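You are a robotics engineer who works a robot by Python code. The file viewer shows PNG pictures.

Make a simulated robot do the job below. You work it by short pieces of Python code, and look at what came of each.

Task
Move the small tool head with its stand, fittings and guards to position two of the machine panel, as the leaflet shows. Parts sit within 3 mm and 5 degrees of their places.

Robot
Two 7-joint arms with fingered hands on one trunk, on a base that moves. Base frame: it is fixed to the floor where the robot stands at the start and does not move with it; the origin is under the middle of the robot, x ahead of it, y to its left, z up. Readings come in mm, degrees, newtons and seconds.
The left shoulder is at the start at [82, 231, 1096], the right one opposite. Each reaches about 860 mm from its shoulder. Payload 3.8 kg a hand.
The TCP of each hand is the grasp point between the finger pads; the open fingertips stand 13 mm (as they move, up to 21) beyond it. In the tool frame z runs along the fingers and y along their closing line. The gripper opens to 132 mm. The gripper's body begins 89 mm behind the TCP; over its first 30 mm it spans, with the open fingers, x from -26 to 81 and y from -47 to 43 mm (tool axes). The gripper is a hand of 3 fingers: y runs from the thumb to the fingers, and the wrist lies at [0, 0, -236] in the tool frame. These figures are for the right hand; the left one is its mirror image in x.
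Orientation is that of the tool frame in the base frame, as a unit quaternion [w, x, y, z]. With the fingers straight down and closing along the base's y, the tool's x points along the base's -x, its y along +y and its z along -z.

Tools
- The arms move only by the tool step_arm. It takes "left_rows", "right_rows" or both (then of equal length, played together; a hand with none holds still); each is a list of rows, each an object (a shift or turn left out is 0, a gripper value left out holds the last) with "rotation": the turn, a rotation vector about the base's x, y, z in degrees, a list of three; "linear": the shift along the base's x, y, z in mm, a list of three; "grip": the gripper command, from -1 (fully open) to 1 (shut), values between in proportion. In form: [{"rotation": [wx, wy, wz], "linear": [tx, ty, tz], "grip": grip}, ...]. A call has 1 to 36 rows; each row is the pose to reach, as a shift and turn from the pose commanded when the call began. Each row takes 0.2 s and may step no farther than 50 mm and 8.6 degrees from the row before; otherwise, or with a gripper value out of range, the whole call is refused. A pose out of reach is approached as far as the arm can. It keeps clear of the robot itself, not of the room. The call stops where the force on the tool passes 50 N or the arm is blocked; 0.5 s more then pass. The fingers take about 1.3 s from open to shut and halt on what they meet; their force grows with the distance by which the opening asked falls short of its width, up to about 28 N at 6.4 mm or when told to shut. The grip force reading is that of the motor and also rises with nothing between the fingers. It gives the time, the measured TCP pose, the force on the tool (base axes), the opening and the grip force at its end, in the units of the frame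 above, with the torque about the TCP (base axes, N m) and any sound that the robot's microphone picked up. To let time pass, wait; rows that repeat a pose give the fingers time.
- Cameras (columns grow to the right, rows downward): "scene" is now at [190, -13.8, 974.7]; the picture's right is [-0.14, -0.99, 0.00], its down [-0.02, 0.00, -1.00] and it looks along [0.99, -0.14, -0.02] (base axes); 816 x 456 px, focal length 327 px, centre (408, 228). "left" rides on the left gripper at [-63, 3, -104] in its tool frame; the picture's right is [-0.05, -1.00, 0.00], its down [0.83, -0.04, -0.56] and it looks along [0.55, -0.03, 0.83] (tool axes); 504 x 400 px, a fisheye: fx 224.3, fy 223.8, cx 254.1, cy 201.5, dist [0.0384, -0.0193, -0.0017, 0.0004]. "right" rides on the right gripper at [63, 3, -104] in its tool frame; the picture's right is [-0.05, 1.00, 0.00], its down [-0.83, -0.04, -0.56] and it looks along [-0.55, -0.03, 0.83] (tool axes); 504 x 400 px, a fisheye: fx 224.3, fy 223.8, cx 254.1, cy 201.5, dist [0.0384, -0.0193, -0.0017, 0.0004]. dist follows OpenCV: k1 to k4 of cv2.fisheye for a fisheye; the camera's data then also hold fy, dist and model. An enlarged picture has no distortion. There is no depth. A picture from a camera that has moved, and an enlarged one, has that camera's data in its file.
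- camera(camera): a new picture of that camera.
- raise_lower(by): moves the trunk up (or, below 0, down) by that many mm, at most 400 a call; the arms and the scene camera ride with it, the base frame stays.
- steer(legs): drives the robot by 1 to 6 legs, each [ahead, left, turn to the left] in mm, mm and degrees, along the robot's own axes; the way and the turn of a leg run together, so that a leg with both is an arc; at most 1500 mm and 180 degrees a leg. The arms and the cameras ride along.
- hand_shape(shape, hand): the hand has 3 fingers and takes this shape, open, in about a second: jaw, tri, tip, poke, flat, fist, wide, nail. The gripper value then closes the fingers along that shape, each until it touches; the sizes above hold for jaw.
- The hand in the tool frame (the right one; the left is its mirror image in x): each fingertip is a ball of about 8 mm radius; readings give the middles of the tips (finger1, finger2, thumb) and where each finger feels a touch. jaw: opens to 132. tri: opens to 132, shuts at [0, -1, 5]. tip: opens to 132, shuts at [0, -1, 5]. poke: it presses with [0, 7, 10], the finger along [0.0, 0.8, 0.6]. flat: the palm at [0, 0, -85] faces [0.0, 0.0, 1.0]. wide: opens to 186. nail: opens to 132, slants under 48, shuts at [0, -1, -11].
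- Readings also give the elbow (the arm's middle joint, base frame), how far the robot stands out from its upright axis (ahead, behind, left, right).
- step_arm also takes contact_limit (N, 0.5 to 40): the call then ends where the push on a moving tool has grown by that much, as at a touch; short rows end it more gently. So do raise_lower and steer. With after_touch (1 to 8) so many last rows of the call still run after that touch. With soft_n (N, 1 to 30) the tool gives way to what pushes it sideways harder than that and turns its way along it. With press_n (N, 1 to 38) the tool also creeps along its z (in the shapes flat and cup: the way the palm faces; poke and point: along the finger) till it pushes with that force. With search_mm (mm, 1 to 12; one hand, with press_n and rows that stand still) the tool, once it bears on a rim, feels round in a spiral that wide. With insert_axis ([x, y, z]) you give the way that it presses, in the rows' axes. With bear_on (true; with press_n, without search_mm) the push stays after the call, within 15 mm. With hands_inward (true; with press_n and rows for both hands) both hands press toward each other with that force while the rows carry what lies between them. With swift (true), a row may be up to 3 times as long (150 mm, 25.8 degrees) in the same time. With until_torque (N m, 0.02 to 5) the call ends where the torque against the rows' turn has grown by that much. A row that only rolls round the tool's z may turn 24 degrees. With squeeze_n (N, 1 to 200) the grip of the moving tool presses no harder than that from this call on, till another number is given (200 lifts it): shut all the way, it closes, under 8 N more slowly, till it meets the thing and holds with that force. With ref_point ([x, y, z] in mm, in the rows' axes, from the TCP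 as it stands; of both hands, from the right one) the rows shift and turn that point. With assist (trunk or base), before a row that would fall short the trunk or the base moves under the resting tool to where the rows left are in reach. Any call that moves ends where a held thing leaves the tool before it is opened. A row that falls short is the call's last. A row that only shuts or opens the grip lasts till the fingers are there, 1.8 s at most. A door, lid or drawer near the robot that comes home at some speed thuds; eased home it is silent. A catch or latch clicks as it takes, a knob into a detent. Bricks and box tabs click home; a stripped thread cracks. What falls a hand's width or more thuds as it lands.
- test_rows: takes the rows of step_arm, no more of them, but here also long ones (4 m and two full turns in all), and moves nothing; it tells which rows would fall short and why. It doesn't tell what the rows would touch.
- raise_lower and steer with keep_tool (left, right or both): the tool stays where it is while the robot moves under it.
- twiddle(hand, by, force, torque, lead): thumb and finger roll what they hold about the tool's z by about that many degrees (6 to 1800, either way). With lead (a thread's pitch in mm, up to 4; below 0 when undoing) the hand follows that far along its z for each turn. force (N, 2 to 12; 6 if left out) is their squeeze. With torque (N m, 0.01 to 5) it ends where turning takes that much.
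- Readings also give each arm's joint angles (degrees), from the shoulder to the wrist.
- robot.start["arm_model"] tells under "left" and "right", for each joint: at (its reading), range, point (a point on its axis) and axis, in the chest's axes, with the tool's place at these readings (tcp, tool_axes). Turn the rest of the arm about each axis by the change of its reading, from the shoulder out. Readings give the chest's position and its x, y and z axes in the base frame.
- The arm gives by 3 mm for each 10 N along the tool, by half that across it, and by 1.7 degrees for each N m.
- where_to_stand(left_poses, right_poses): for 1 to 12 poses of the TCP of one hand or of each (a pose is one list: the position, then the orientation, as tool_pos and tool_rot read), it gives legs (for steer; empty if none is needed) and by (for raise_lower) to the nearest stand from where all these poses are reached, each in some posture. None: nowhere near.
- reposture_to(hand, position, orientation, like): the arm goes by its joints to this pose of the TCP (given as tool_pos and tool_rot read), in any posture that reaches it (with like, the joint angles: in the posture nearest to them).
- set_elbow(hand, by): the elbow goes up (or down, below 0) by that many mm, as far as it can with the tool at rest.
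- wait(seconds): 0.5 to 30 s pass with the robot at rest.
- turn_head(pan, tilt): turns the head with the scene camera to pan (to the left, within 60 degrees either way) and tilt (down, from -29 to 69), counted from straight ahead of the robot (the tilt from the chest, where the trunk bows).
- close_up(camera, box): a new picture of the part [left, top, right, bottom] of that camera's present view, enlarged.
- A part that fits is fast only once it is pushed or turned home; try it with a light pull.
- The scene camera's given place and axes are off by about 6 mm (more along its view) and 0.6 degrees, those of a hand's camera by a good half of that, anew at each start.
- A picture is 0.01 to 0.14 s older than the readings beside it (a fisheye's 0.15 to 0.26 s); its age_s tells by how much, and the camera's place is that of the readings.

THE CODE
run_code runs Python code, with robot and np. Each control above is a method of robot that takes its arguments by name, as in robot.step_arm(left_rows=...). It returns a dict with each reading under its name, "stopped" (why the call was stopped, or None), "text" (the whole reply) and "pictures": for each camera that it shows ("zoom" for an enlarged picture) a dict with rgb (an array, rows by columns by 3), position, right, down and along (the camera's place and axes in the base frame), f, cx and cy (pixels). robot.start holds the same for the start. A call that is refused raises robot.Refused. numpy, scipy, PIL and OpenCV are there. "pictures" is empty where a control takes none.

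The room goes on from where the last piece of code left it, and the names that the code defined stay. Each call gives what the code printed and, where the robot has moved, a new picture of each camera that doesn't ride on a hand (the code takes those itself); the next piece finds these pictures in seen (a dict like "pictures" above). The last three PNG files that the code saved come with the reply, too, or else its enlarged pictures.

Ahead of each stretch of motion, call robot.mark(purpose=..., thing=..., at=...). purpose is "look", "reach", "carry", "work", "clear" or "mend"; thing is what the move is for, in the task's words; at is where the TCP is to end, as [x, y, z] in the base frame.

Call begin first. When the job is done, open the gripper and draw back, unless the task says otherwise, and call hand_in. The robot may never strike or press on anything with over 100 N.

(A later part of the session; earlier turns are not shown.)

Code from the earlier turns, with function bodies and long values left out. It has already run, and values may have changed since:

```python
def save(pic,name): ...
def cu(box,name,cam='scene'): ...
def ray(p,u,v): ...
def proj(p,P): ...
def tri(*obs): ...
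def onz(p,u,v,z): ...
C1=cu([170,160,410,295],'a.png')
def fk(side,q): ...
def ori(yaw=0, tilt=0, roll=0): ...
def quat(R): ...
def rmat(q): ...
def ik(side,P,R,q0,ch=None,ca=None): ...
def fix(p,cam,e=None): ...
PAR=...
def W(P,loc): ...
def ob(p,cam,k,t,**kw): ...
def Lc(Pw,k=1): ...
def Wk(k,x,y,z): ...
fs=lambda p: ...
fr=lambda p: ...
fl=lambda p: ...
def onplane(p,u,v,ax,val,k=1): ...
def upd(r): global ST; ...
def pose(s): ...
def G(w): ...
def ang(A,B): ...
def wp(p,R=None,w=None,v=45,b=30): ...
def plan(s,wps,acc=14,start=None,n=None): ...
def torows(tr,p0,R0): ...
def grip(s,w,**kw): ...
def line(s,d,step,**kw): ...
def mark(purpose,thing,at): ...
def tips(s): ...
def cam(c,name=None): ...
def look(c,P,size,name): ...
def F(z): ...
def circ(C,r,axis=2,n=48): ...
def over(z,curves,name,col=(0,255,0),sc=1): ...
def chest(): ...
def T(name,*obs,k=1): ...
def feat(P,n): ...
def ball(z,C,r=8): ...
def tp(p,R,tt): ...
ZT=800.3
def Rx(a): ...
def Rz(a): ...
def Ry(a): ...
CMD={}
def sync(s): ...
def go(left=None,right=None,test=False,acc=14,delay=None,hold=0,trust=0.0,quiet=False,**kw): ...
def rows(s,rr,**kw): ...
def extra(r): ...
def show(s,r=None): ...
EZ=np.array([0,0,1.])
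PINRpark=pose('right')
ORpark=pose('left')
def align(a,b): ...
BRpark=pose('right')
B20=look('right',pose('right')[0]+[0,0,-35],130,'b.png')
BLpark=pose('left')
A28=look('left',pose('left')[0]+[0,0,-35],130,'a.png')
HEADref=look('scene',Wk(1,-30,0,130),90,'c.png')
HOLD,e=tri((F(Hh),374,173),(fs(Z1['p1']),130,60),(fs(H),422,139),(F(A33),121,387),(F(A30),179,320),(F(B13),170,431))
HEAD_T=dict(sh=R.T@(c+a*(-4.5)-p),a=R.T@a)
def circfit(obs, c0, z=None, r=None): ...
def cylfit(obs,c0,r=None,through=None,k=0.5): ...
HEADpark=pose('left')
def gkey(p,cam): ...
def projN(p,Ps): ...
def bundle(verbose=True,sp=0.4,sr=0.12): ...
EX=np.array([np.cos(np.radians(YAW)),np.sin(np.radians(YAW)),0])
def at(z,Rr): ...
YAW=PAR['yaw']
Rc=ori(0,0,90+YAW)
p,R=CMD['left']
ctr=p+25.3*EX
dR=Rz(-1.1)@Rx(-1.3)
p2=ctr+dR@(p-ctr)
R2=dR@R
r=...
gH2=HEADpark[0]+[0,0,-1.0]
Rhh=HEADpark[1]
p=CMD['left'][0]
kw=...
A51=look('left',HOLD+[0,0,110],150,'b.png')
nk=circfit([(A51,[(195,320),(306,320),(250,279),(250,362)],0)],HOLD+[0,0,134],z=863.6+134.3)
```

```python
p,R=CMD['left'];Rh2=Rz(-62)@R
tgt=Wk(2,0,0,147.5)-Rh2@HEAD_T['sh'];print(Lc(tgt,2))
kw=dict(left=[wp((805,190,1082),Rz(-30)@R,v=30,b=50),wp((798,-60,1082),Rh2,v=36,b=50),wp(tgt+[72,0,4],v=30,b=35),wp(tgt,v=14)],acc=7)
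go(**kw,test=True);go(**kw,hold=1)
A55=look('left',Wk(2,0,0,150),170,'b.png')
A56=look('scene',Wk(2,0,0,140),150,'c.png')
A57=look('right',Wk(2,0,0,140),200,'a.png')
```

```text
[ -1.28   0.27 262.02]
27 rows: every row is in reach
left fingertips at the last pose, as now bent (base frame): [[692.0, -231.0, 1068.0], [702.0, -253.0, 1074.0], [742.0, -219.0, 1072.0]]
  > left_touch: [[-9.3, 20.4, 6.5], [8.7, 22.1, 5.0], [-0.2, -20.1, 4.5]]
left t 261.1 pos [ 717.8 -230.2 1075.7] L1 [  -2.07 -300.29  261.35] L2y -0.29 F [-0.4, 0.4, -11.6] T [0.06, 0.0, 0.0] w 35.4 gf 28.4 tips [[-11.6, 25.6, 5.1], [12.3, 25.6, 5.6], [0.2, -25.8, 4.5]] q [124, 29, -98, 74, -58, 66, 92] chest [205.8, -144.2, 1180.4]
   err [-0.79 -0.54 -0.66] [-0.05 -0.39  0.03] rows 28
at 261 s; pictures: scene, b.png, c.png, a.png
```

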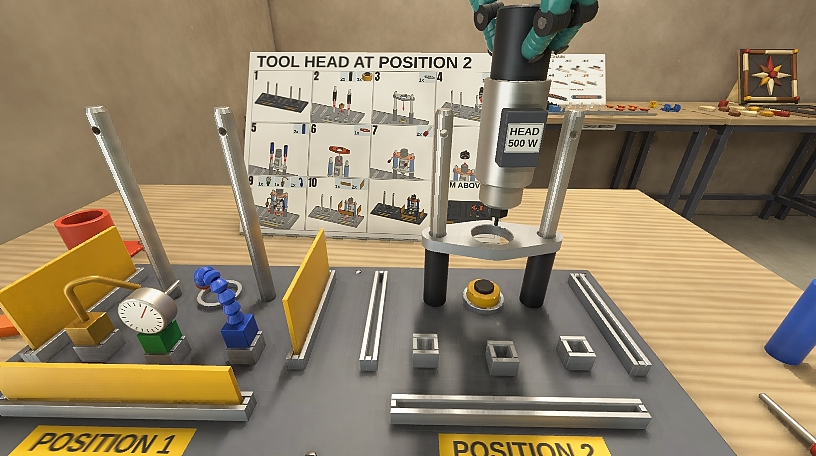

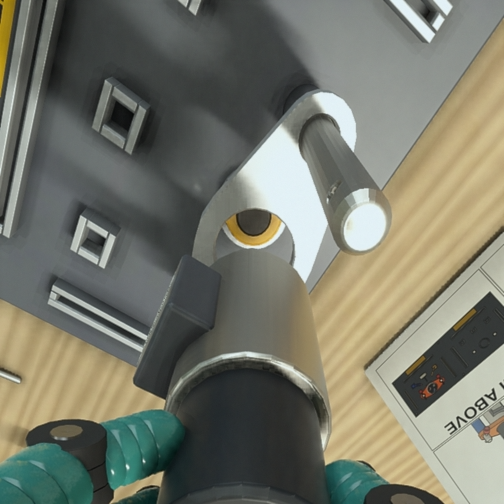

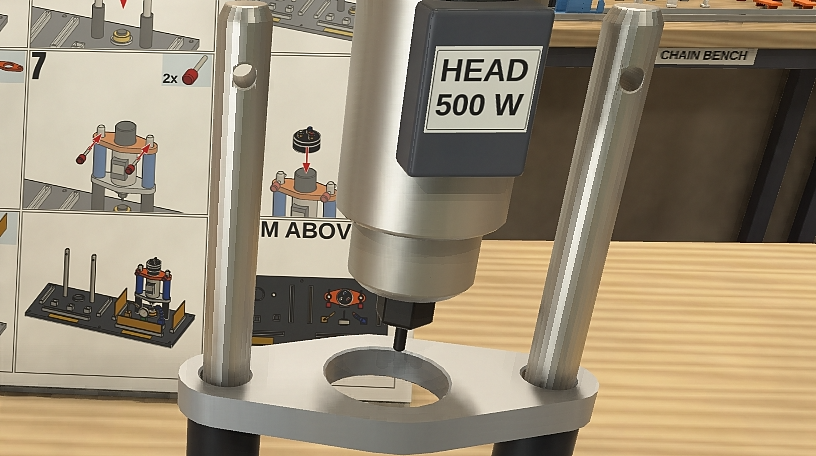

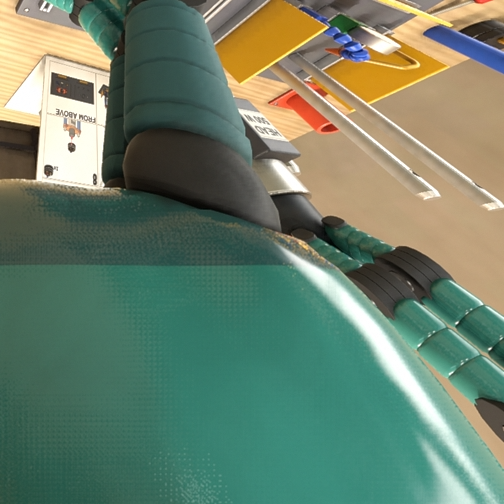

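```python
lab=[Lc(tri((F(HEADref),*a),(fs(C1),*b))[0]) for a,b in zip([(299,167),(456,168),(328,286),(480,288)],[(411,255),(478,255),(412,306),(478,306)])];print(np.array(lab))
p,R=pose('left');neck=p+R@(HEAD_T['sh']+109*HEAD_T['a'])
c,a=cylfit([(A56,[(355,10),(338,200),(509,205),(513,185)],26),(A55,[(309,300),(325,380)],26),(A56,[(351,235),(348,268),(481,245),(474,280)],20)],Wk(2,0,0,127),through=neck)
bore=circfit([(A56,[(324,370),(452,382),(385,347),(390,404)],0),(A55,[(218,240),(295,250),(255,207),(232,215),(282,218)],0)],Wk(2,0,0,87));print('bore',Lc(bore,2),'head',Lc(c,2))
lx=np.mean([l[0] for l in lab])
def headyaw(z,uvs,c,a):
    pts=[onplane(F(z),u,v,0,lx+Lc(c,2)[0],k=2) for u,v in uvs];m=np.mean(pts,0)
    ax=Lc(c+a*(m[2]-Lc(c,2)[2])/a[2],2);m=np.mean([onplane(F(z),u,v,0,lx+ax[0],k=2) for u,v in uvs],0)
    print('label centre',m,'axis',ax,'yaw',np.degrees(np.arcsin((m[1]-ax[1])/lx)))
headyaw(A56,[(435,45),(543,46),(424,132),(529,132)],c,a)
```

```text
[[-35.95  13.83 144.38]
 [-37.22 -14.04 144.67]
 [-37.1   13.32 122.7 ]
 [-37.72 -14.05 122.73]]
cyl centre [ 720.86 -232.66  941.35] lean deg [-1.47  0.27] res [ 0.1 -0.7 -0.4 -0.4 -0.5  0.4  0.  -0.2 -0.2 -0.3  0.2  0.3]
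circle [ 720.25 -228.85  901.93   21.24] res [-0.8  0.8 -0.4 -0.5 -1.2 -0.3  0.8  0.5  0.7]
bore [ 0.37  1.11 87.58] head [  1.03  -2.69 127.  ]
label centre [-37.62  -3.2  191.78] axis [ -0.63  -2.41 191.41] yaw 1.2143373515079852
at 261 s; pictures: none, as the robot has not moved
```

```python
p,R=CMD['left'];dR=Rz(-1.0)@align(a,EZ);piv=c+(p-pose('left')[0])
p2=piv+dR@(p-piv)+[-0.7,1.6,0]
go(left=[wp(p2+[0,0,-12],dR@R,v=6,b=3),wp(p2+[0,0,-33],v=5)],hold=1)
A55=look('left',Wk(2,0,0,110),110,'b.png')
A56=look('scene',Wk(2,0,0,100),90,'c.png')
```

```text
> left_touch: [[-8.7, 20.5, 5.9], [8.2, 20.9, 4.7], [-0.4, -19.9, 4.1]]
left t 262.8 pos [ 722.  -228.2 1043.1] L1 [   2.1  -298.22  228.75] L2y 1.78 F [-0.2, -0.6, -11.0] T [0.04, -0.04, 0.0] w 35.4 gf 28.3 tips [[-11.6, 25.6, 5.1], [12.3, 25.6, 5.6], [0.2, -25.8, 4.5]] q [122, 28, -100, 73, -58, 64, 89] chest [206.3, -144.2, 1180.0]
   err [ 0.63  0.5  -0.31] [-0.19 -0.29 -0.21] rows 8
at 263 s; pictures: scene, b.png, c.png
```

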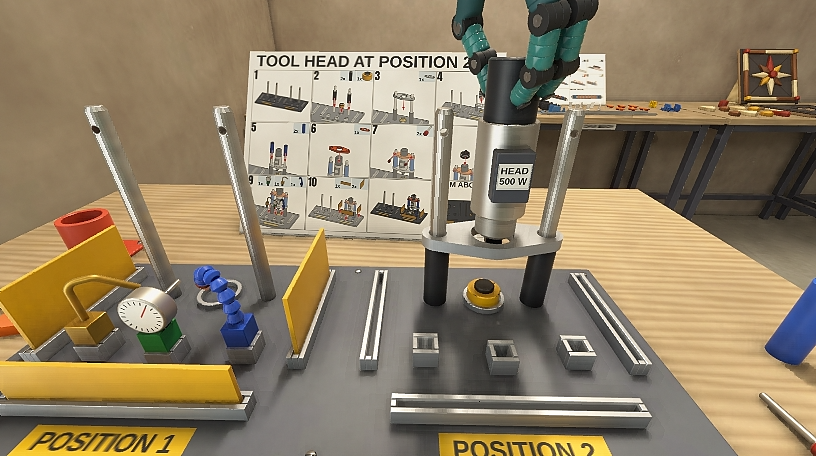

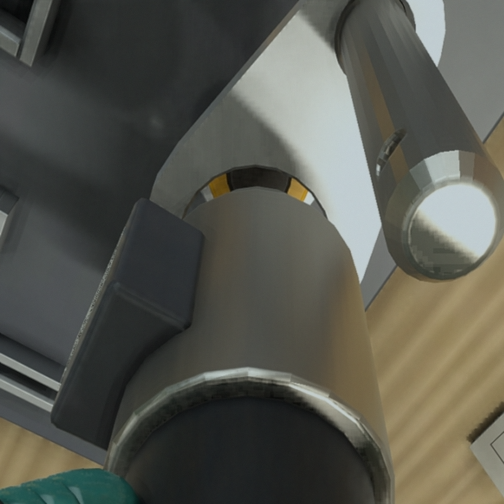

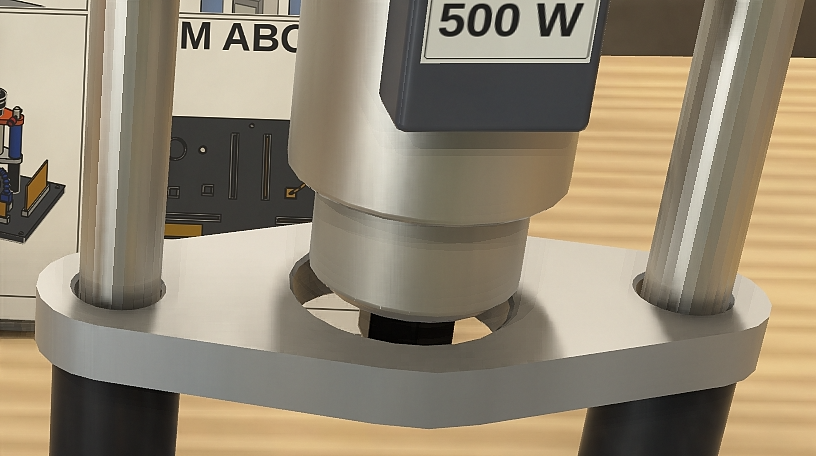

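```python
p=CMD['left'][0]+[-0.7,1.0,0]
r=go(left=[wp(p+[0,0,-2],v=2,b=1),wp(p+[0,0,-34],v=2.2)],contact_limit=7)
A55=look('left',Wk(2,0,0,150),170,'b.png')
A56=look('scene',Wk(2,0,0,125),120,'c.png')
```

```text
> left_touch: [[-8.8, 19.8, 4.2], [9.5, 22.2, 4.7], [0.4, -19.8, 3.7]]
  > stopped in row 15 (left hand): the force on the tool changed by as much as was asked; the commanded pose now lies on the row's line, as far along as the tool got
  STOPPED
left t 266.4 pos [ 720.7 -225.9 1017.8] L1 [   0.76 -295.94  203.45] L2y 4.06 F [0.4, 0.8, -7.5] T [0.07, -0.08, 0.0] w 35.2 gf 28.1 tips [[-11.6, 25.6, 5.1], [12.3, 25.6, 5.6], [0.2, -25.8, 4.5]] q [120, 27, -101, 75, -60, 61, 90] chest [206.0, -144.2, 1180.0]
   err [0.03 1.8  8.39] [-0.15 -0.45 -0.19] rows 16
at 266 s; pictures: scene, b.png, c.png
```

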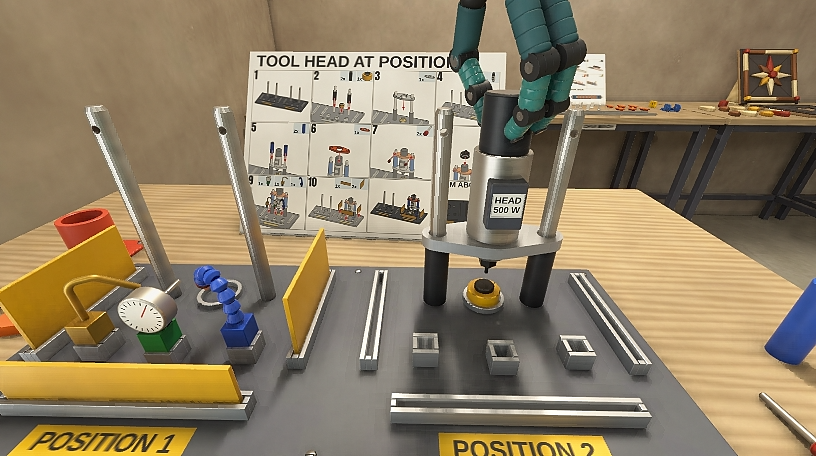

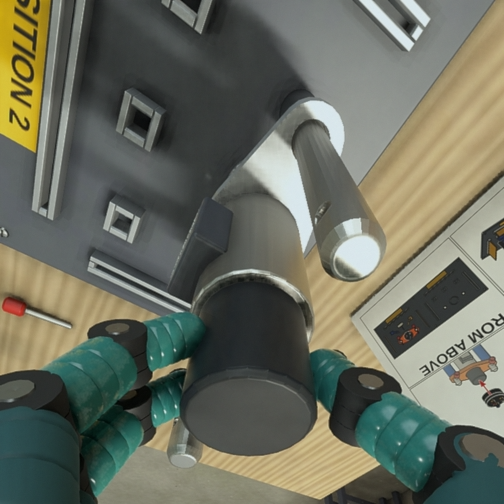

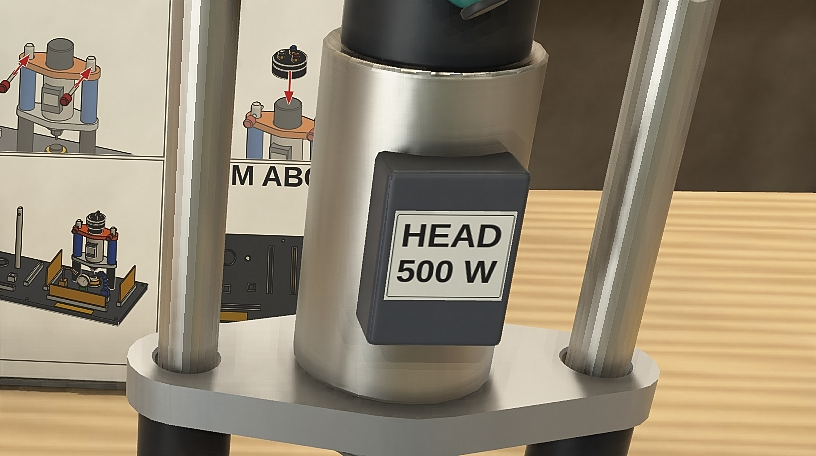

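```python
p,R=pose('left');neck=p+R@(HEAD_T['sh']+109*HEAD_T['a'])
c,a=cylfit([(A56,[(321,60),(295,350),(546,80),(533,160),(494,372)],26),(A55,[(301,230),(312,300)],26)],Wk(2,0,0,90),through=neck,k=30);print(Lc(c,2))
headyaw(A56,[(395,210),(517,211),(385,299),(501,300)],c,a)
mark('clear','tool head',p+[0,0,70])
rows('left',[dict(grip=G(50),linear=[0,0,-1]),dict(grip=G(62),linear=[0,0,-1])]+[dict(linear=[0,0,-1])])
A56=look('scene',Wk(2,0,0,125),120,'c.png')
# parked sleeves, from the pictures taken when they were set down
bl=circfit([(A28,[(203,365),(314,365),(258,321),(258,409)],0)],[615,330,885],z=ZT-0.8+85,r=[12.7]);print(bl-BLpark[0])
br=circfit([(B20,[(201,378),(304,378),(252,341),(252,417)],0)],[660,-520,885],z=ZT-0.8+85,r=[12.7]);print(br-BRpark[0])
RbR=ori(0,0,80);gBR=np.r_[br[:2],875.5]-1.9*RbR[:,1]
gBL=np.r_[bl[:2],875.5]-1.9*Rc[:,1]
mark('reach','blue sleeves',gBL)
p=CMD['left'][0]
kw=dict(left=[wp(p+[0,0,75],v=25,b=25),wp((640,60,1085),Rc,46,b=90),wp(gBL+[0,-15,150],b=60),wp(gBL+[0,0,32],v=25)],right=[wp(gBR+[0,0,85],RbR,46,b=30,v=20),wp(gBR+[0,0,32],v=12)],delay={'right':8})
go(**kw,test=True);go(**kw,hold=1)
A58=look('left',bl+[0,0,-10],110,'a.png');B21=look('right',br+[0,0,-10],110,'b.png')
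```

```text
cyl centre [ 719.87 -230.05  904.35] lean deg [-0.13  0.66] res [-0.2  0.   0.1  0.4 -0.   0.4 -0.8 -0.5 -0.8]
[-0.  -0.1 90. ]
label centre [-37.11   0.85 134.34] axis [ -0.11   0.41 134.29] yaw -0.6888925778638031
left t 268.3 pos [ 719.9 -226.6 1015.5] L1 [  -0.02 -296.65  201.15] L2y 3.35 F [0.4, 1.2, -0.6] T [0.01, -0.02, -0.01] w 61.2 gf 0.0 tips [[-12.1, 38.8, 4.4], [11.9, 38.0, 5.3], [-0.1, -40.2, 3.3]] q [120, 27, -101, 75, -60, 61, 90] chest [205.5, -144.1, 1180.0]
circle [615.23 327.05 884.49  12.65] res [-0.  -0.  -0.3 -0.3]
[ 1.53 -1.55 10.59]
circle [ 657.55 -519.77  884.49   12.65] res [-0.2 -0.2 -0.  -0.1]
[ 0.85 -1.97  9.49]
31 rows: every row is in reach
left fingertips at the last pose, as now bent (base frame): [[579.0, 338.0, 901.0], [579.0, 314.0, 901.0], [657.0, 325.0, 902.0]]
right fingertips at the last pose, as now bent (base frame): [[628.0, -526.0, 902.0], [632.0, -502.0, 903.0], [690.0, -524.0, 904.0]]
left t 275.4 pos [619.1 325.5 907.5] L1 [-109.87  253.72   93.15] L2y 553.72 F [0.1, -0.8, -0.1] T [0.0, -0.02, 0.02] w 46.9 gf 0.1 tips [[-11.7, 30.7, 4.9], [12.1, 31.0, 4.4], [0.0, -31.7, 4.0]] q [102, 94, -117, 100, -76, 61, 18] chest [205.6, -144.1, 1180.0]
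   err [ 1.97 -1.52  0.  ] [0.16 0.16 0.62] rows 32
right t 275.4 pos [ 660.2 -518.1  907.4] L1 [ -54.93 -589.09   93.05] L2y -289.09 F [0.5, -1.0, -0.7] T [0.05, 0.01, 0.04] w 45.3 gf 0.1 tips [[12.0, 30.9, 5.2], [-12.0, 29.7, 5.3], [0.4, -30.7, 3.6]] q [65, 81, -61, 102, 90, -81, -134] chest [205.6, -144.1, 1180.0]
   err [ 0.78  2.   -0.1 ] [-0.09 -0.07 -0.23] rows 32
at 275 s; pictures: scene, c.png, a.png, b.png
```

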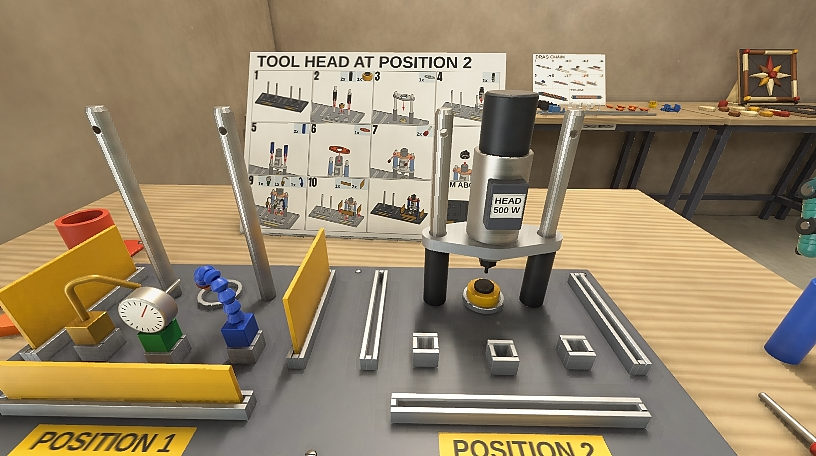

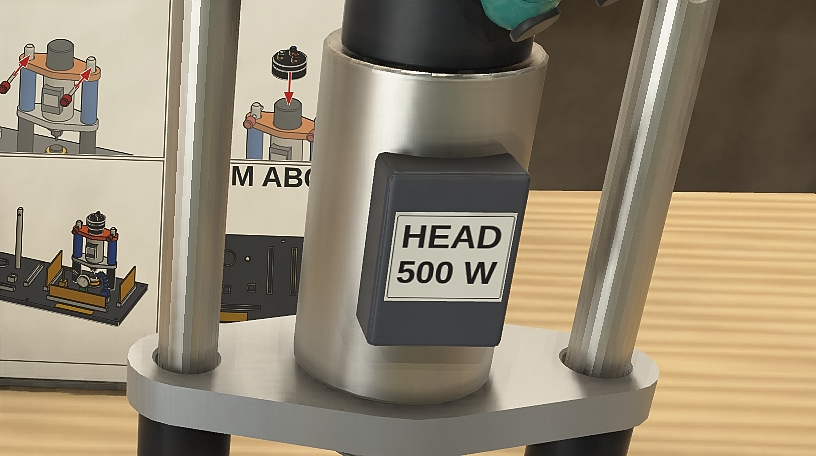

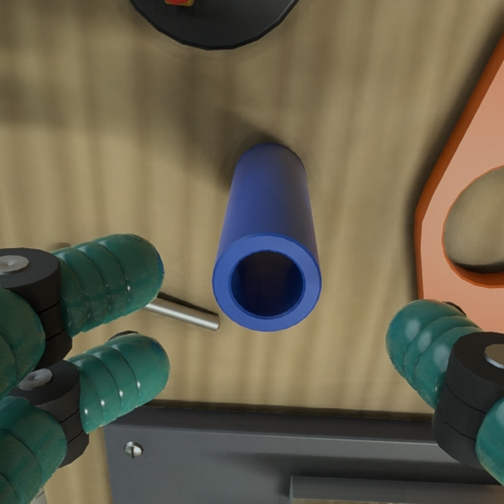

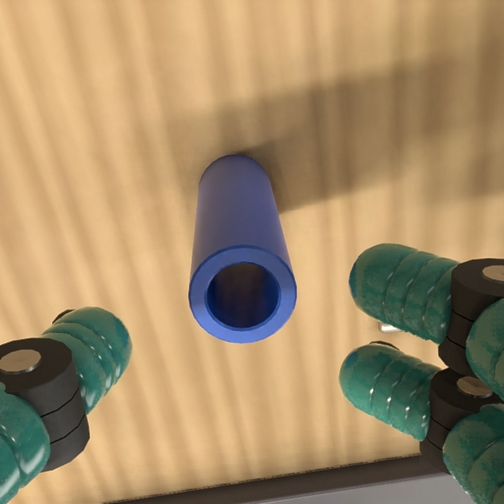

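```python
bl2=circfit([(A58,[(213,283),(321,283),(267,235),(267,331)],0)],bl,z=884.5);br2=circfit([(B21,[(189,293),(297,293),(243,245),(243,343)],0)],br,z=884.5)
print(bl2-bl,br2-br)
gBL=np.r_[bl2[:2],875.5]-1.9*Rc[:,1];gBR=np.r_[br2[:2],875.5]-1.9*RbR[:,1]
eL=pose('left')[0]-CMD['left'][0];eR=pose('right')[0]-CMD['right'][0]
go(left=[wp(gBL-0.5*eL,w=40,v=7)],right=[wp(gBR-0.5*eR,w=40,v=7)],hold=1)
A58=look('left',bl+[0,0,-10],110,'a.png');B21=look('right',br+[0,0,-10],110,'b.png')
print(np.array(tips('left'))-bl2,np.array(tips('right'))-br2)
```

```text
circle [617.21 328.61 884.5   12.45] res [ 0.1  0.1 -0.1 -0.1]
circle [ 658.63 -519.58  884.5    12.71] res [-0. -0.  0.  0.]
[1.98 1.56 0.01] [1.08 0.19 0.01]
left t 277.0 pos [617.9 327.8 875.2] L1 [-111.11  256.     60.85] L2y 556.00 F [0.5, 0.3, -0.1] T [0.03, 0.02, 0.01] w 40.1 gf 0.1 tips [[-12.3, 28.0, 4.9], [12.6, 28.2, 5.3], [-0.1, -28.5, 3.9]] q [98, 92, -117, 99, -77, 56, 18] chest [205.6, -144.0, 1180.0]
   err [-0.23 -1.53 -0.3 ] [0.16 0.16 0.62] rows 7
right t 277.0 pos [ 659.4 -519.9  877.4] L1 [ -55.7  -590.91   63.05] L2y -290.91 F [-0.4, -0.3, -0.4] T [0.01, -0.02, 0.02] w 41.4 gf 0.1 tips [[12.2, 28.4, 4.4], [-12.0, 27.6, 5.3], [0.2, -29.5, 3.4]] q [62, 79, -62, 100, 87, -78, -134] chest [205.6, -144.0, 1180.0]
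   err [-0.71  1.01  1.85] [-0.09 -0.07 -0.23] rows 7
[[-27.25  11.67 -14.09]
 [-27.59 -13.23 -14.56]
 [ 29.18  -0.86 -13.28]] [[-29.34  -7.29 -11.53]
 [-24.26  16.38 -12.46]
 [ 29.77  -5.76 -10.45]]
at 277 s; pictures: scene, a.png, b.png
```

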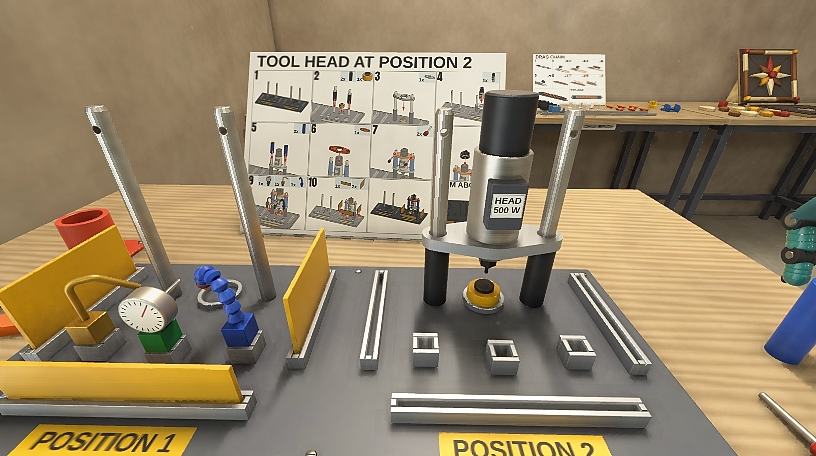

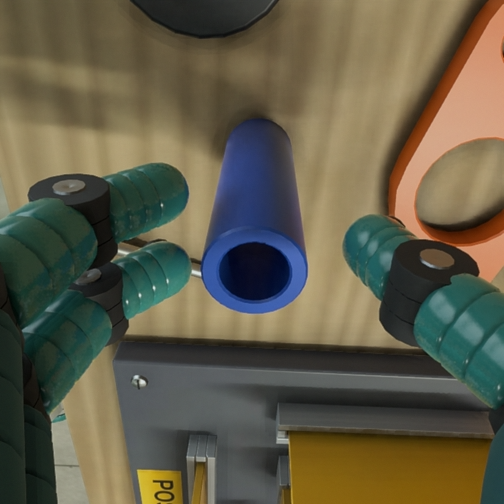

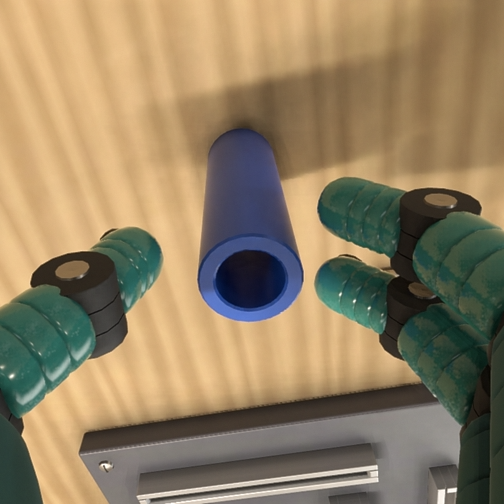

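```python
r=upd(robot.step_arm(left_rows=[dict(grip=1)]*5,right_rows=[dict(grip=1)]*5,squeeze_n=14));extra(r);show('left');show('right')
BLg=pose('left');BRg=pose('right')
RbR2=ori(0,0,90+YAW)
offR=BRg[1].T@(br2-BRg[0]);offL=BLg[1].T@(bl2-BLg[0]);print(offR,offL)
tR=Wk(2,0,-55,213+85)-RbR2@offR
mark('carry','right blue sleeve',tR-[0,0,126])
pl,pr=CMD['left'][0],CMD['right'][0]
kw=dict(right=[wp(pr+[0,0,15],v=8,b=0),wp(pr+[0,20,200],v=40,b=80),wp(tR+[0,-60,22],RbR2,v=35,b=30),wp(tR+[0,0,12],v=14,b=6),wp(tR,v=4)],left=[wp(pl+[0,0,15],v=8,b=0),wp(pl+[0,-20,210],v=40,b=80),wp((660,60,1135),v=40)])
go(**kw,test=True);go(**kw,hold=1)
P14=look('right',Wk(2,0,-55,250),130,'b.png')
P15=look('scene',Wk(2,0,-55,225),90,'c.png')
```

```text
> left_touch: [[-7.5, 10.4, 4.8], [8.1, 10.7, 4.9], [0.4, -11.6, 2.5]]
  > right_touch: [[8.1, 9.6, 5.1], [-7.4, 11.8, 4.3], [0.3, -11.7, 4.1]]
left t 279.7 pos [617.9 327.5 875.3] L1 [-111.11  255.7    60.95] L2y 555.70 F [-0.1, 0.9, -0.1] T [0.0, -0.01, 0.0] w 17.2 gf 14.1 tips [[-13.0, 15.1, 5.1], [11.9, 16.5, 5.0], [0.0, -17.8, 3.0]] q [98, 92, -117, 99, -77, 56, 18] chest [205.6, -144.1, 1180.0]
right t 279.7 pos [ 659.5 -519.8  877.3] L1 [ -55.6  -590.81   62.95] L2y -290.81 F [0.0, 0.4, 0.8] T [-0.01, 0.03, 0.02] w 17.2 gf 12.6 tips [[11.7, 15.3, 5.2], [-11.8, 15.4, 4.2], [-0.1, -16.5, 4.1]] q [62, 79, -62, 100, 87, -78, -134] chest [205.6, -144.1, 1180.0]
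[-0.05  0.88 -7.2 ] [-1.13  0.72 -9.19]
21 rows: every row is in reach
left fingertips at the last pose, as now bent (base frame): [[647.0, 71.0, 1129.0], [644.0, 47.0, 1129.0], [678.0, 58.0, 1131.0]]
right fingertips at the last pose, as now bent (base frame): [[705.0, -296.0, 1101.0], [705.0, -272.0, 1101.0], [737.0, -284.0, 1102.0]]
  > left_touch: [[-7.8, 9.8, 5.2], [8.1, 11.0, 5.0], [-0.7, -10.2, 2.5]]
  > right_touch: [[7.2, 9.7, 4.4], [-7.8, 10.9, 5.3], [-0.6, -10.4, 4.0]]
left t 284.6 pos [ 660.3   58.6 1132.9] L1 [-64.3  -12.47 318.55] L2y 287.53 F [0.2, 0.4, -0.3] T [0.0, -0.02, -0.02] w 17.1 gf 13.6 tips [[-13.0, 15.1, 5.1], [11.9, 16.5, 5.0], [-0.1, -17.3, 3.0]] q [126, 69, -98, 99, -60, 88, 51] chest [205.6, -144.1, 1180.0]
   err [ 0.3 -1.4 -2.1] [0.16 0.16 0.62] rows 22
right t 284.6 pos [ 719.  -283.3 1104.6] L1 [   0.01 -353.36  290.25] L2y -53.36 F [0.5, 0.4, 0.0] T [0.01, 0.02, -0.04] w 17.3 gf 13.4 tips [[11.7, 15.3, 5.2], [-11.8, 15.4, 4.2], [-0.1, -16.5, 4.1]] q [102, 51, -66, 84, 101, -102, -122] chest [205.6, -144.1, 1180.0]
   err [-0.85  1.71 -0.55] [ 0.33  0.16 -0.36] rows 22
at 285 s; pictures: scene, b.png, c.png
```

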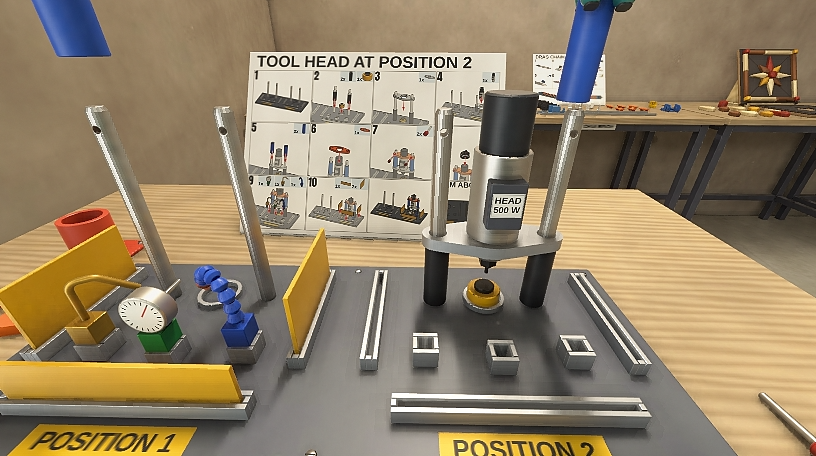

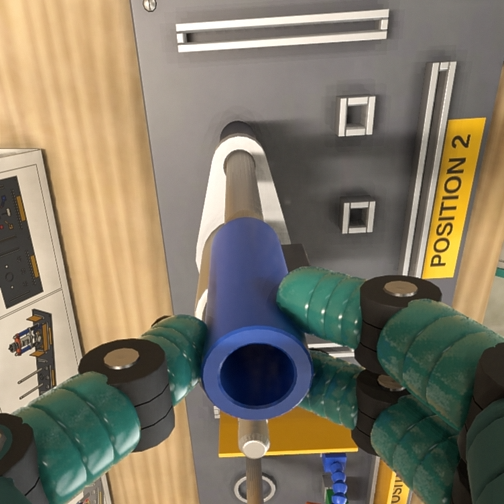

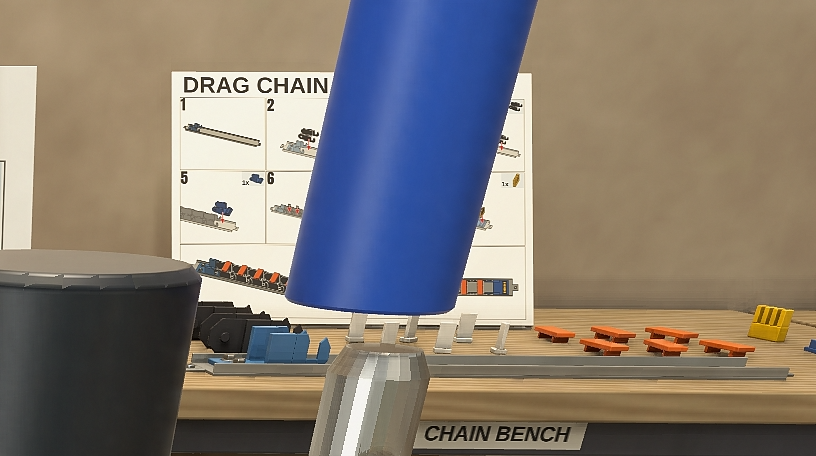

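```python
c,a=cylfit([(P15,[(350,10),(287,290),(534,10),(456,300)]),(P14,[(212,245),(203,350),(281,245),(286,270)])],Wk(2,0,-55,212),r=12.7)
k,ak=cylfit([(P15,[(324,390),(311,450),(428,395),(416,450)]),(P14,[(225,165),(226,215),(255,165),(261,212)])],Wk(2,0,-55,200),r=8,k=200)
d=(k-c)*[1,1,0];print('offset',d,'col',Lc(k,2))
p=CMD['right'][0]+np.clip(d,-3,3)
r=go(right=[wp(p+[0,0,-2],v=2.5,b=1),wp(p+[0,0,-26],v=3)],contact_limit=5)
if not r['stopped']:
    p=CMD['right'][0]
    r=go(right=[wp(np.r_[p[:2],PAR['z0']+87.3+77.8+9],v=14)])
    r=line('right',[0,0,-14],1.5,contact_limit=3)
P15=look('scene',Wk(2,0,-55,140),150,'c.png')
```

```text
cyl centre [ 718.82 -280.51 1026.35] lean deg [-0.18 -1.13] res [ 0.   0.1  0.1  0.1  0.2 -0.   0.3 -0.2]
cyl centre [ 718.92 -285.29 1014.35] lean deg [-0.02  0.02] res [ 0.1  0.1 -0.   0.2  0.6 -0.8  0.5 -0.6]
offset [ 0.1  -4.78 -0.  ] col [ -0.04 -55.35 200.  ]
  > left_touch: [[-8.0, 9.3, 5.1], [7.5, 11.2, 5.4], [0.2, -10.9, 3.6]]
  > right_touch: [[8.7, 10.4, 5.3], [-7.9, 11.1, 5.0], [0.3, -10.9, 4.1]]
right t 286.9 pos [ 720.2 -286.6 1080.8] L1 [   1.26 -356.64  266.45] L2y -56.64 F [-0.2, 0.2, -0.4] T [0.02, -0.02, -0.01] w 17.5 gf 13.6 tips [[12.2, 13.9, 4.4], [-11.8, 15.4, 4.2], [-0.1, -16.5, 4.1]] q [100, 52, -67, 85, 100, -100, -122] chest [205.6, -144.1, 1180.0]
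   err [0.25 1.41 1.65] [ 0.33  0.16 -0.36] rows 10
  > left_touch: [[-7.3, 9.7, 5.5], [8.3, 11.0, 5.5], [-0.1, -11.1, 3.2]]
  > right_touch: [[8.8, 10.1, 5.4], [-7.7, 11.4, 5.5], [-0.4, -10.3, 4.6]]
right t 288.8 pos [ 720.4 -287.2  988.7] L1 [   1.47 -357.24  174.35] L2y -57.24 F [0.6, -0.9, 0.3] T [0.02, 0.0, 0.0] w 17.6 gf 13.8 tips [[11.8, 15.8, 4.5], [-11.8, 15.4, 4.2], [-0.1, -16.5, 4.1]] q [92, 51, -70, 90, 94, -92, -121] chest [205.6, -144.1, 1179.9]
   err [0.45 0.81 0.25] [ 0.33  0.16 -0.36] rows 8
  > left_touch: [[-8.2, 10.2, 5.1], [8.1, 10.6, 5.1], [0.5, -11.4, 3.5]]
  > right_touch: [[9.4, 9.6, 4.7], [-8.6, 12.3, 4.6], [0.0, -10.4, 2.4]]
  > stopped in row 10 (right hand): the force on the tool changed by as much as was asked; the commanded pose now lies on the row's line, as far along as the tool got
  STOPPED
right t 291.4 pos [ 719.7 -286.   978.1] L1 [   0.75 -356.05  163.75] L2y -56.05 F [0.0, -0.7, 0.8] T [-0.02, 0.02, -0.01] w 17.5 gf 13.6 tips [[11.8, 15.8, 4.5], [-11.8, 15.4, 4.2], [0.0, -17.2, 2.9]] q [90, 51, -71, 90, 93, -91, -121] chest [205.5, -144.1, 1179.9]
at 291 s; pictures: scene, c.png
```

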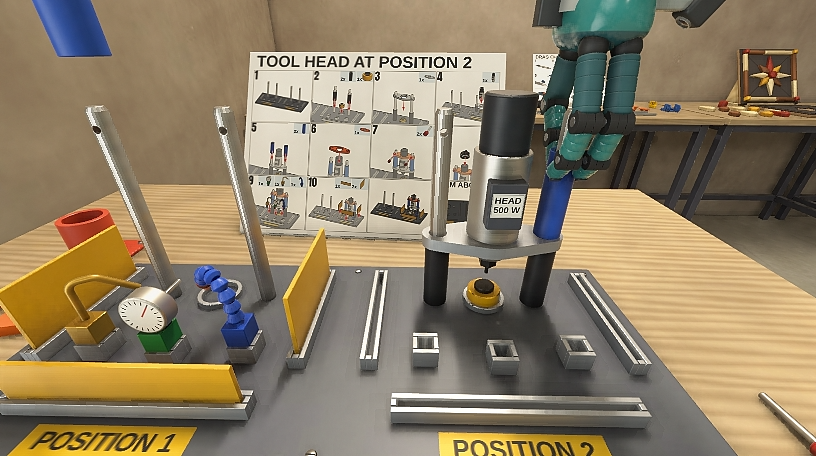

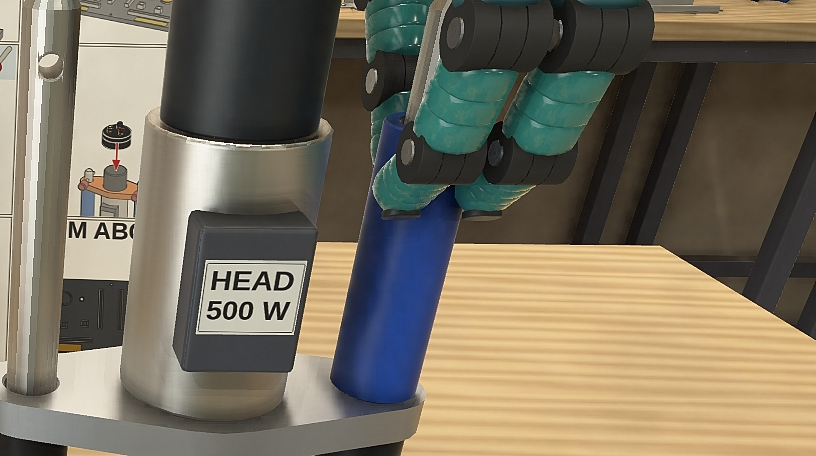

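```python
mark('clear','right blue sleeve',PINRpark[0]+[0,0,130])
grip('right',42)
tL=Wk(2,0,55,213+85)-Rc@offL+[0,0.5,0.8]
mark('carry','left blue sleeve',tL-[0,0,126])
p=CMD['right'][0]
kw=dict(right=[wp(p+[0,0,85],v=25,b=25),wp((630,-390,1060),ori(0,0,45),b=70),wp(PINRpark[0]+[0,0,130],PINRpark[1])],left=[wp(tL+[-10,60,26],Rc,v=35,b=30),wp(tL+[0,0,12],v=14,b=6),wp(tL,v=4)],delay={'left':5})
go(**kw,test=True);go(**kw,hold=1)
P14=look('left',Wk(2,0,55,250),130,'b.png')
P15=look('scene',Wk(2,0,55,225),90,'c.png')
```

```text
> left_touch: [[-7.3, 9.0, 5.1], [7.8, 10.9, 4.6], [-0.3, -11.1, 3.8]]
right t 292.8 pos [ 719.8 -286.   977.9] L1 [   0.85 -356.05  163.55] L2y -56.05 F [-0.5, -0.1, -0.1] T [0.01, -0.03, -0.03] w 42.3 gf 0.1 tips [[12.2, 29.6, 5.2], [-12.4, 28.3, 5.3], [-0.6, -29.9, 4.5]] q [90, 51, -71, 90, 93, -91, -121] chest [205.6, -144.1, 1180.0]
20 rows: every row is in reach
left fingertips at the last pose, as now bent (base frame): [[708.0, -165.0, 1098.0], [707.0, -189.0, 1098.0], [739.0, -177.0, 1100.0]]
right fingertips at the last pose, as now bent (base frame): [[535.0, -432.0, 942.0], [558.0, -424.0, 942.0], [566.0, -484.0, 939.0]]
  > left_touch: [[-7.0, 10.0, 4.9], [7.3, 10.5, 6.0], [-0.3, -10.3, 3.6]]
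left t 297.0 pos [ 720.9 -176.3 1103.3] L1 [   0.15 -246.34  288.95] L2y 53.66 F [0.5, 0.3, -0.2] T [-0.01, -0.02, 0.0] w 17.4 gf 13.7 tips [[-13.0, 15.1, 5.1], [12.1, 14.9, 4.7], [-0.1, -17.3, 3.0]] q [124, 27, -95, 62, -58, 87, 56] chest [205.7, -144.2, 1180.2]
   err [-0.58 -0.71 -0.65] [0.16 0.16 0.62] rows 21
right t 297.0 pos [ 556.9 -457.   944.6] L1 [-159.22 -529.7   130.25] L2y -229.70 F [-0.1, -0.6, 0.8] T [-0.02, 0.01, 0.02] w 42.4 gf 0.0 tips [[12.2, 29.6, 5.2], [-12.4, 28.3, 5.3], [-0.6, -29.9, 4.5]] q [73, 94, -69, 128, 97, -75, -58] chest [205.7, -144.2, 1180.2]
   err [ 1.4 -2.3 -0.6] [-0.45 -0.09  0.45] rows 21
at 297 s; pictures: scene, b.png, c.png
```

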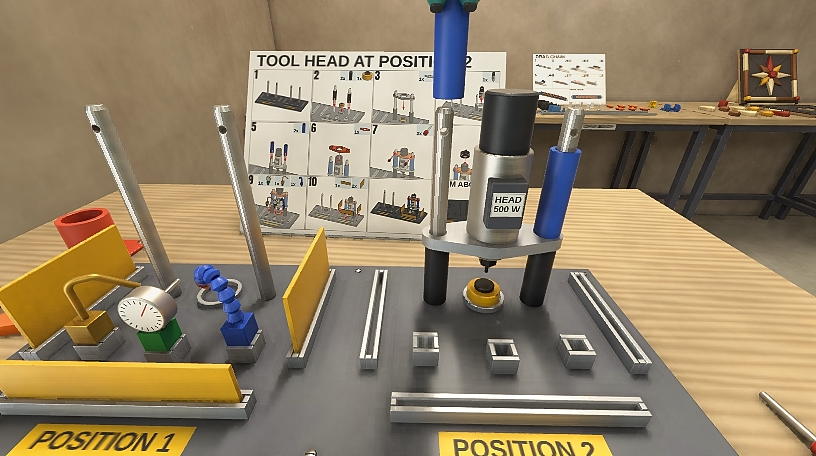

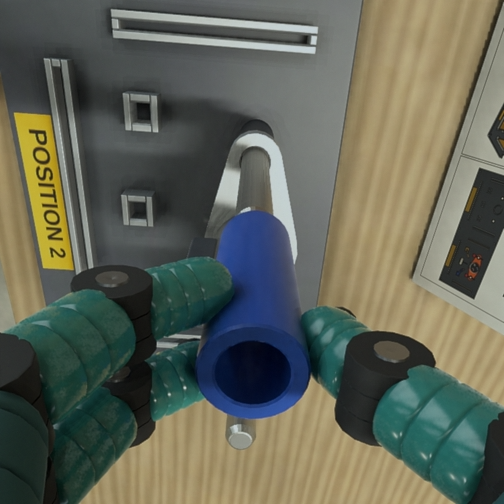

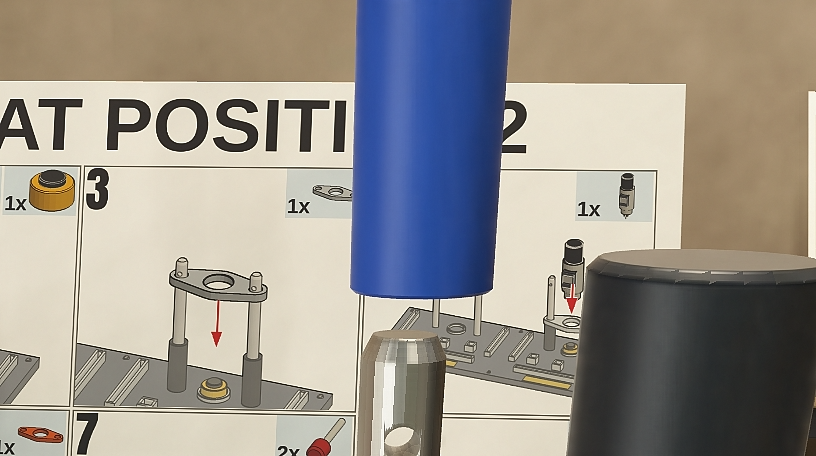

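```python
c,a=cylfit([(P15,[(357,10),(351,285),(511,10),(494,285)]),(P14,[(220,235),(216,255),(289,235),(302,320)])],Wk(2,0,55,212),r=12.7)
k,ak=cylfit([(P15,[(359,370),(357,450),(445,370),(441,450)]),(P14,[(241,160),(238,205),(270,160),(273,205)])],Wk(2,0,55,200),r=8,k=200)
d=(k-c)*[1,1,0];print('offset',d,'col',Lc(k,2))
p=CMD['left'][0]+np.clip(d,-4,4)
r=go(left=[wp(p+[0,0,-2],v=2.5,b=1),wp(p+[0,0,-26],v=3)],contact_limit=5)
if not r['stopped']:
    p=CMD['left'][0]
    r=go(left=[wp(np.r_[p[:2],PAR['z0']+87.3+75.8+8],v=14)])
    r=line('left',[0,0,-14],1.5,contact_limit=3)
P15=look('scene',Wk(2,0,30,140),150,'c.png')
```

```text
cyl centre [ 720.67 -177.63 1026.35] lean deg [-0.    0.87] res [0.2 0.1 0.2 0.4 0.3 0.3 0.6 0.1]
cyl centre [ 720.86 -174.95 1014.35] lean deg [ 0.03 -0.02] res [ 0.1 -0.1 -0.1  0.2  0.8 -0.5  0.6 -0.2]
offset [ 0.18  2.68 -0.  ] col [  0.09  55.01 200.  ]
  > left_touch: [[-7.9, 10.1, 4.9], [8.0, 11.2, 4.5], [0.9, -12.3, 3.9]]
left t 299.4 pos [ 721.8 -175.3 1077.2] L1 [   1.03 -245.33  262.85] L2y 54.67 F [-0.5, -0.2, -0.7] T [0.0, 0.05, -0.01] w 17.8 gf 14.0 tips [[-13.0, 15.1, 5.1], [12.1, 14.9, 4.7], [-0.1, -17.3, 3.0]] q [122, 27, -96, 65, -59, 84, 58] chest [205.6, -144.2, 1180.2]
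   err [ 0.14 -2.39 -0.75] [0.16 0.16 0.62] rows 10
  > left_touch: [[-7.9, 9.8, 4.9], [8.0, 10.9, 4.6], [-0.1, -10.9, 3.1]]
left t 301.4 pos [ 721.7 -175.1  985.1] L1 [   0.93 -245.13  170.75] L2y 54.87 F [-0.5, -1.2, 1.5] T [-0.01, 0.02, -0.03] w 17.8 gf 13.5 tips [[-13.0, 15.1, 5.1], [12.1, 14.9, 4.7], [-0.1, -17.3, 3.0]] q [116, 25, -100, 69, -63, 74, 60] chest [205.7, -144.2, 1180.0]
   err [ 0.04 -2.19 -0.35] [0.16 0.16 0.62] rows 8
  > left_touch: [[-8.6, 9.6, 5.0], [7.7, 10.9, 5.5], [-0.4, -10.4, 3.3]]
  > stopped in row 9 (left hand): the force on the tool changed by as much as was asked; the commanded pose now lies on the row's line, as far along as the tool got
  STOPPED
left t 303.7 pos [ 721.7 -173.1  975. ] L1 [   0.9  -243.13  160.65] L2y 56.87 F [-0.5, 0.5, 0.1] T [0.01, -0.01, -0.01] w 17.8 gf 14.3 tips [[-13.0, 15.1, 5.1], [12.1, 14.9, 4.7], [-0.1, -17.3, 3.0]] q [115, 25, -101, 69, -63, 73, 60] chest [205.7, -144.2, 1180.0]
at 304 s; pictures: scene, c.png
```

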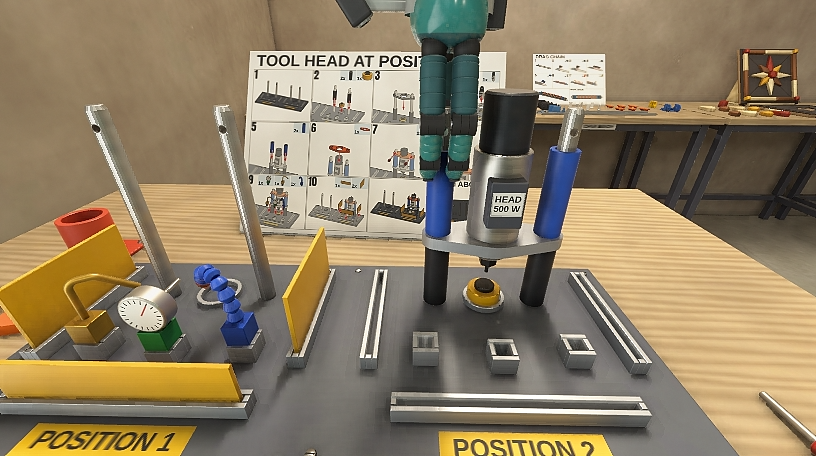

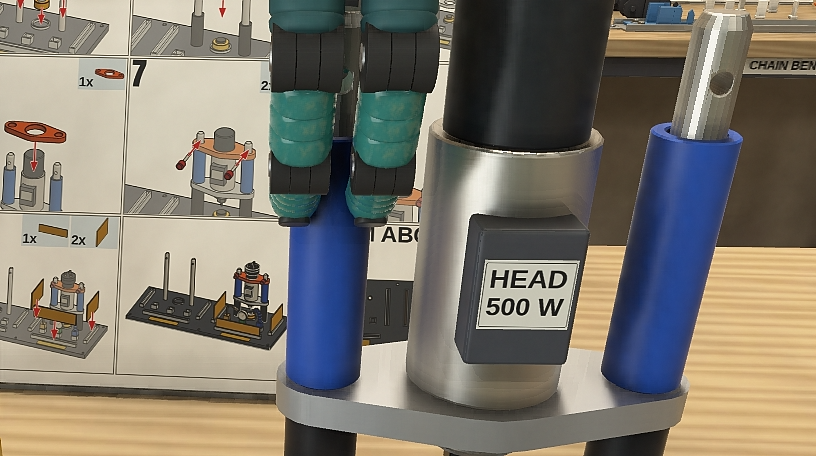

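```python
mark('clear','left blue sleeve',CMD['left'][0]+[0,0,90])
grip('left',42)
gO=ORpark[0]+[0.8,0,0.8]
mark('reach','orange top plate',gO)
p=CMD['left'][0]
kw=dict(left=[wp(p+[0,0,95],v=25,b=25),wp((690,180,1075),Rc,78,b=90),wp(gO+[0,0,120],b=60),wp(gO+[0,0,28],v=28)])
go(**kw,hold=1)
A59=look('left',ORpark[0],160,'a.png')
```

```text
left t 304.9 pos [ 721.8 -173.1  974.8] L1 [   1.   -243.13  160.45] L2y 56.87 F [-0.2, -0.2, -0.6] T [0.03, 0.02, 0.01] w 42.3 gf 0.1 tips [[-12.0, 29.0, 5.0], [12.2, 29.1, 3.9], [0.8, -30.5, 4.0]] q [115, 25, -101, 69, -63, 73, 60] chest [205.8, -144.2, 1180.0]
left t 309.6 pos [702.4 320.3 844. ] L1 [-26.5  249.89  29.65] L2y 549.89 F [-1.2, -0.1, -0.5] T [0.02, -0.01, 0.0] w 76.4 gf 0.1 tips [[-12.1, 46.8, 3.7], [12.6, 47.7, 4.8], [0.4, -47.6, 3.9]] q [89, 77, -108, 78, -71, 58, 11] chest [206.4, -144.4, 1177.9]
   err [1.2 0.3 1.3] [-0.08 -0.08 -0.03] rows 23
at 310 s; pictures: scene, a.png
```

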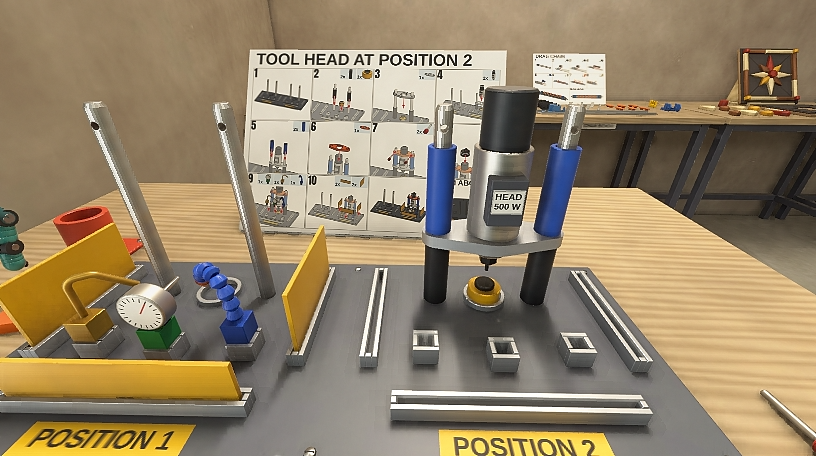

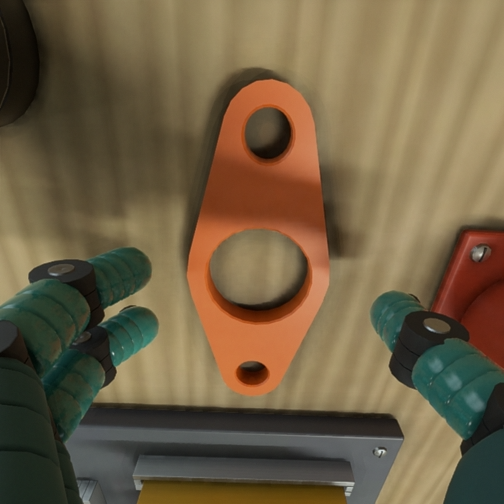

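```python
zt=799.3+12
hl=onz(F(A59),268.5,134,zt);hr=onz(F(A59),251.5,373.5,zt);ctr=(hl+hr)/2;d=hl-hr;yw=np.degrees(np.arctan2(-d[0],d[1]));print(ctr,np.linalg.norm(d),yw)
Ro=ori(0,0,90+yw)
gO=np.r_[ctr[:2],813.6]-1.0*Ro[:,1]
e=pose('left')[0]-CMD['left'][0]
r=go(left=[wp(gO-0.5*e+[0,0,8],Ro,v=7,b=0),wp(gO-0.5*e,v=2)],contact_limit=2.5)
rows('left',[dict(grip=1,linear=[0,0,0.3])]*4,squeeze_n=20)
ORg2=pose('left')
A60=look('left',pose('left')[0],150,'a.png')
```

```text
[700.8  319.14 811.3 ] 109.26807943961839 -1.70165813796916
  > left_touch: [[-12.0, 49.6, 14.2], -, -]
left t 311.6 pos [702.1 317.5 814.2] L1 [-26.75 247.08  -0.15] L2y 547.08 F [-0.7, -0.8, 1.4] T [0.02, 0.06, 0.08] w 76.4 gf 0.1 tips [[-12.1, 46.8, 3.7], [12.6, 47.7, 4.8], [0.4, -47.6, 3.9]] q [86, 74, -110, 76, -70, 55, 10] chest [205.1, -144.1, 1180.4]
   err [ 0.9  -1.46  1.25] [-0.16 -0.16 -0.24] rows 8
  > left_touch: [[-10.7, 30.5, 6.0], [11.1, 31.4, 5.8], [1.1, -30.4, 3.8]]
left t 313.5 pos [701.4 318.2 815.1] L1 [-27.46 247.77   0.75] L2y 547.77 F [-0.7, -0.1, 2.3] T [-0.02, 0.09, -0.01] w 54.6 gf 19.4 tips [[-12.0, 35.0, 4.1], [12.1, 36.0, 5.4], [0.7, -35.8, 4.0]] q [86, 74, -110, 76, -70, 55, 10] chest [205.1, -144.1, 1180.3]
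at 314 s; pictures: scene, a.png
```

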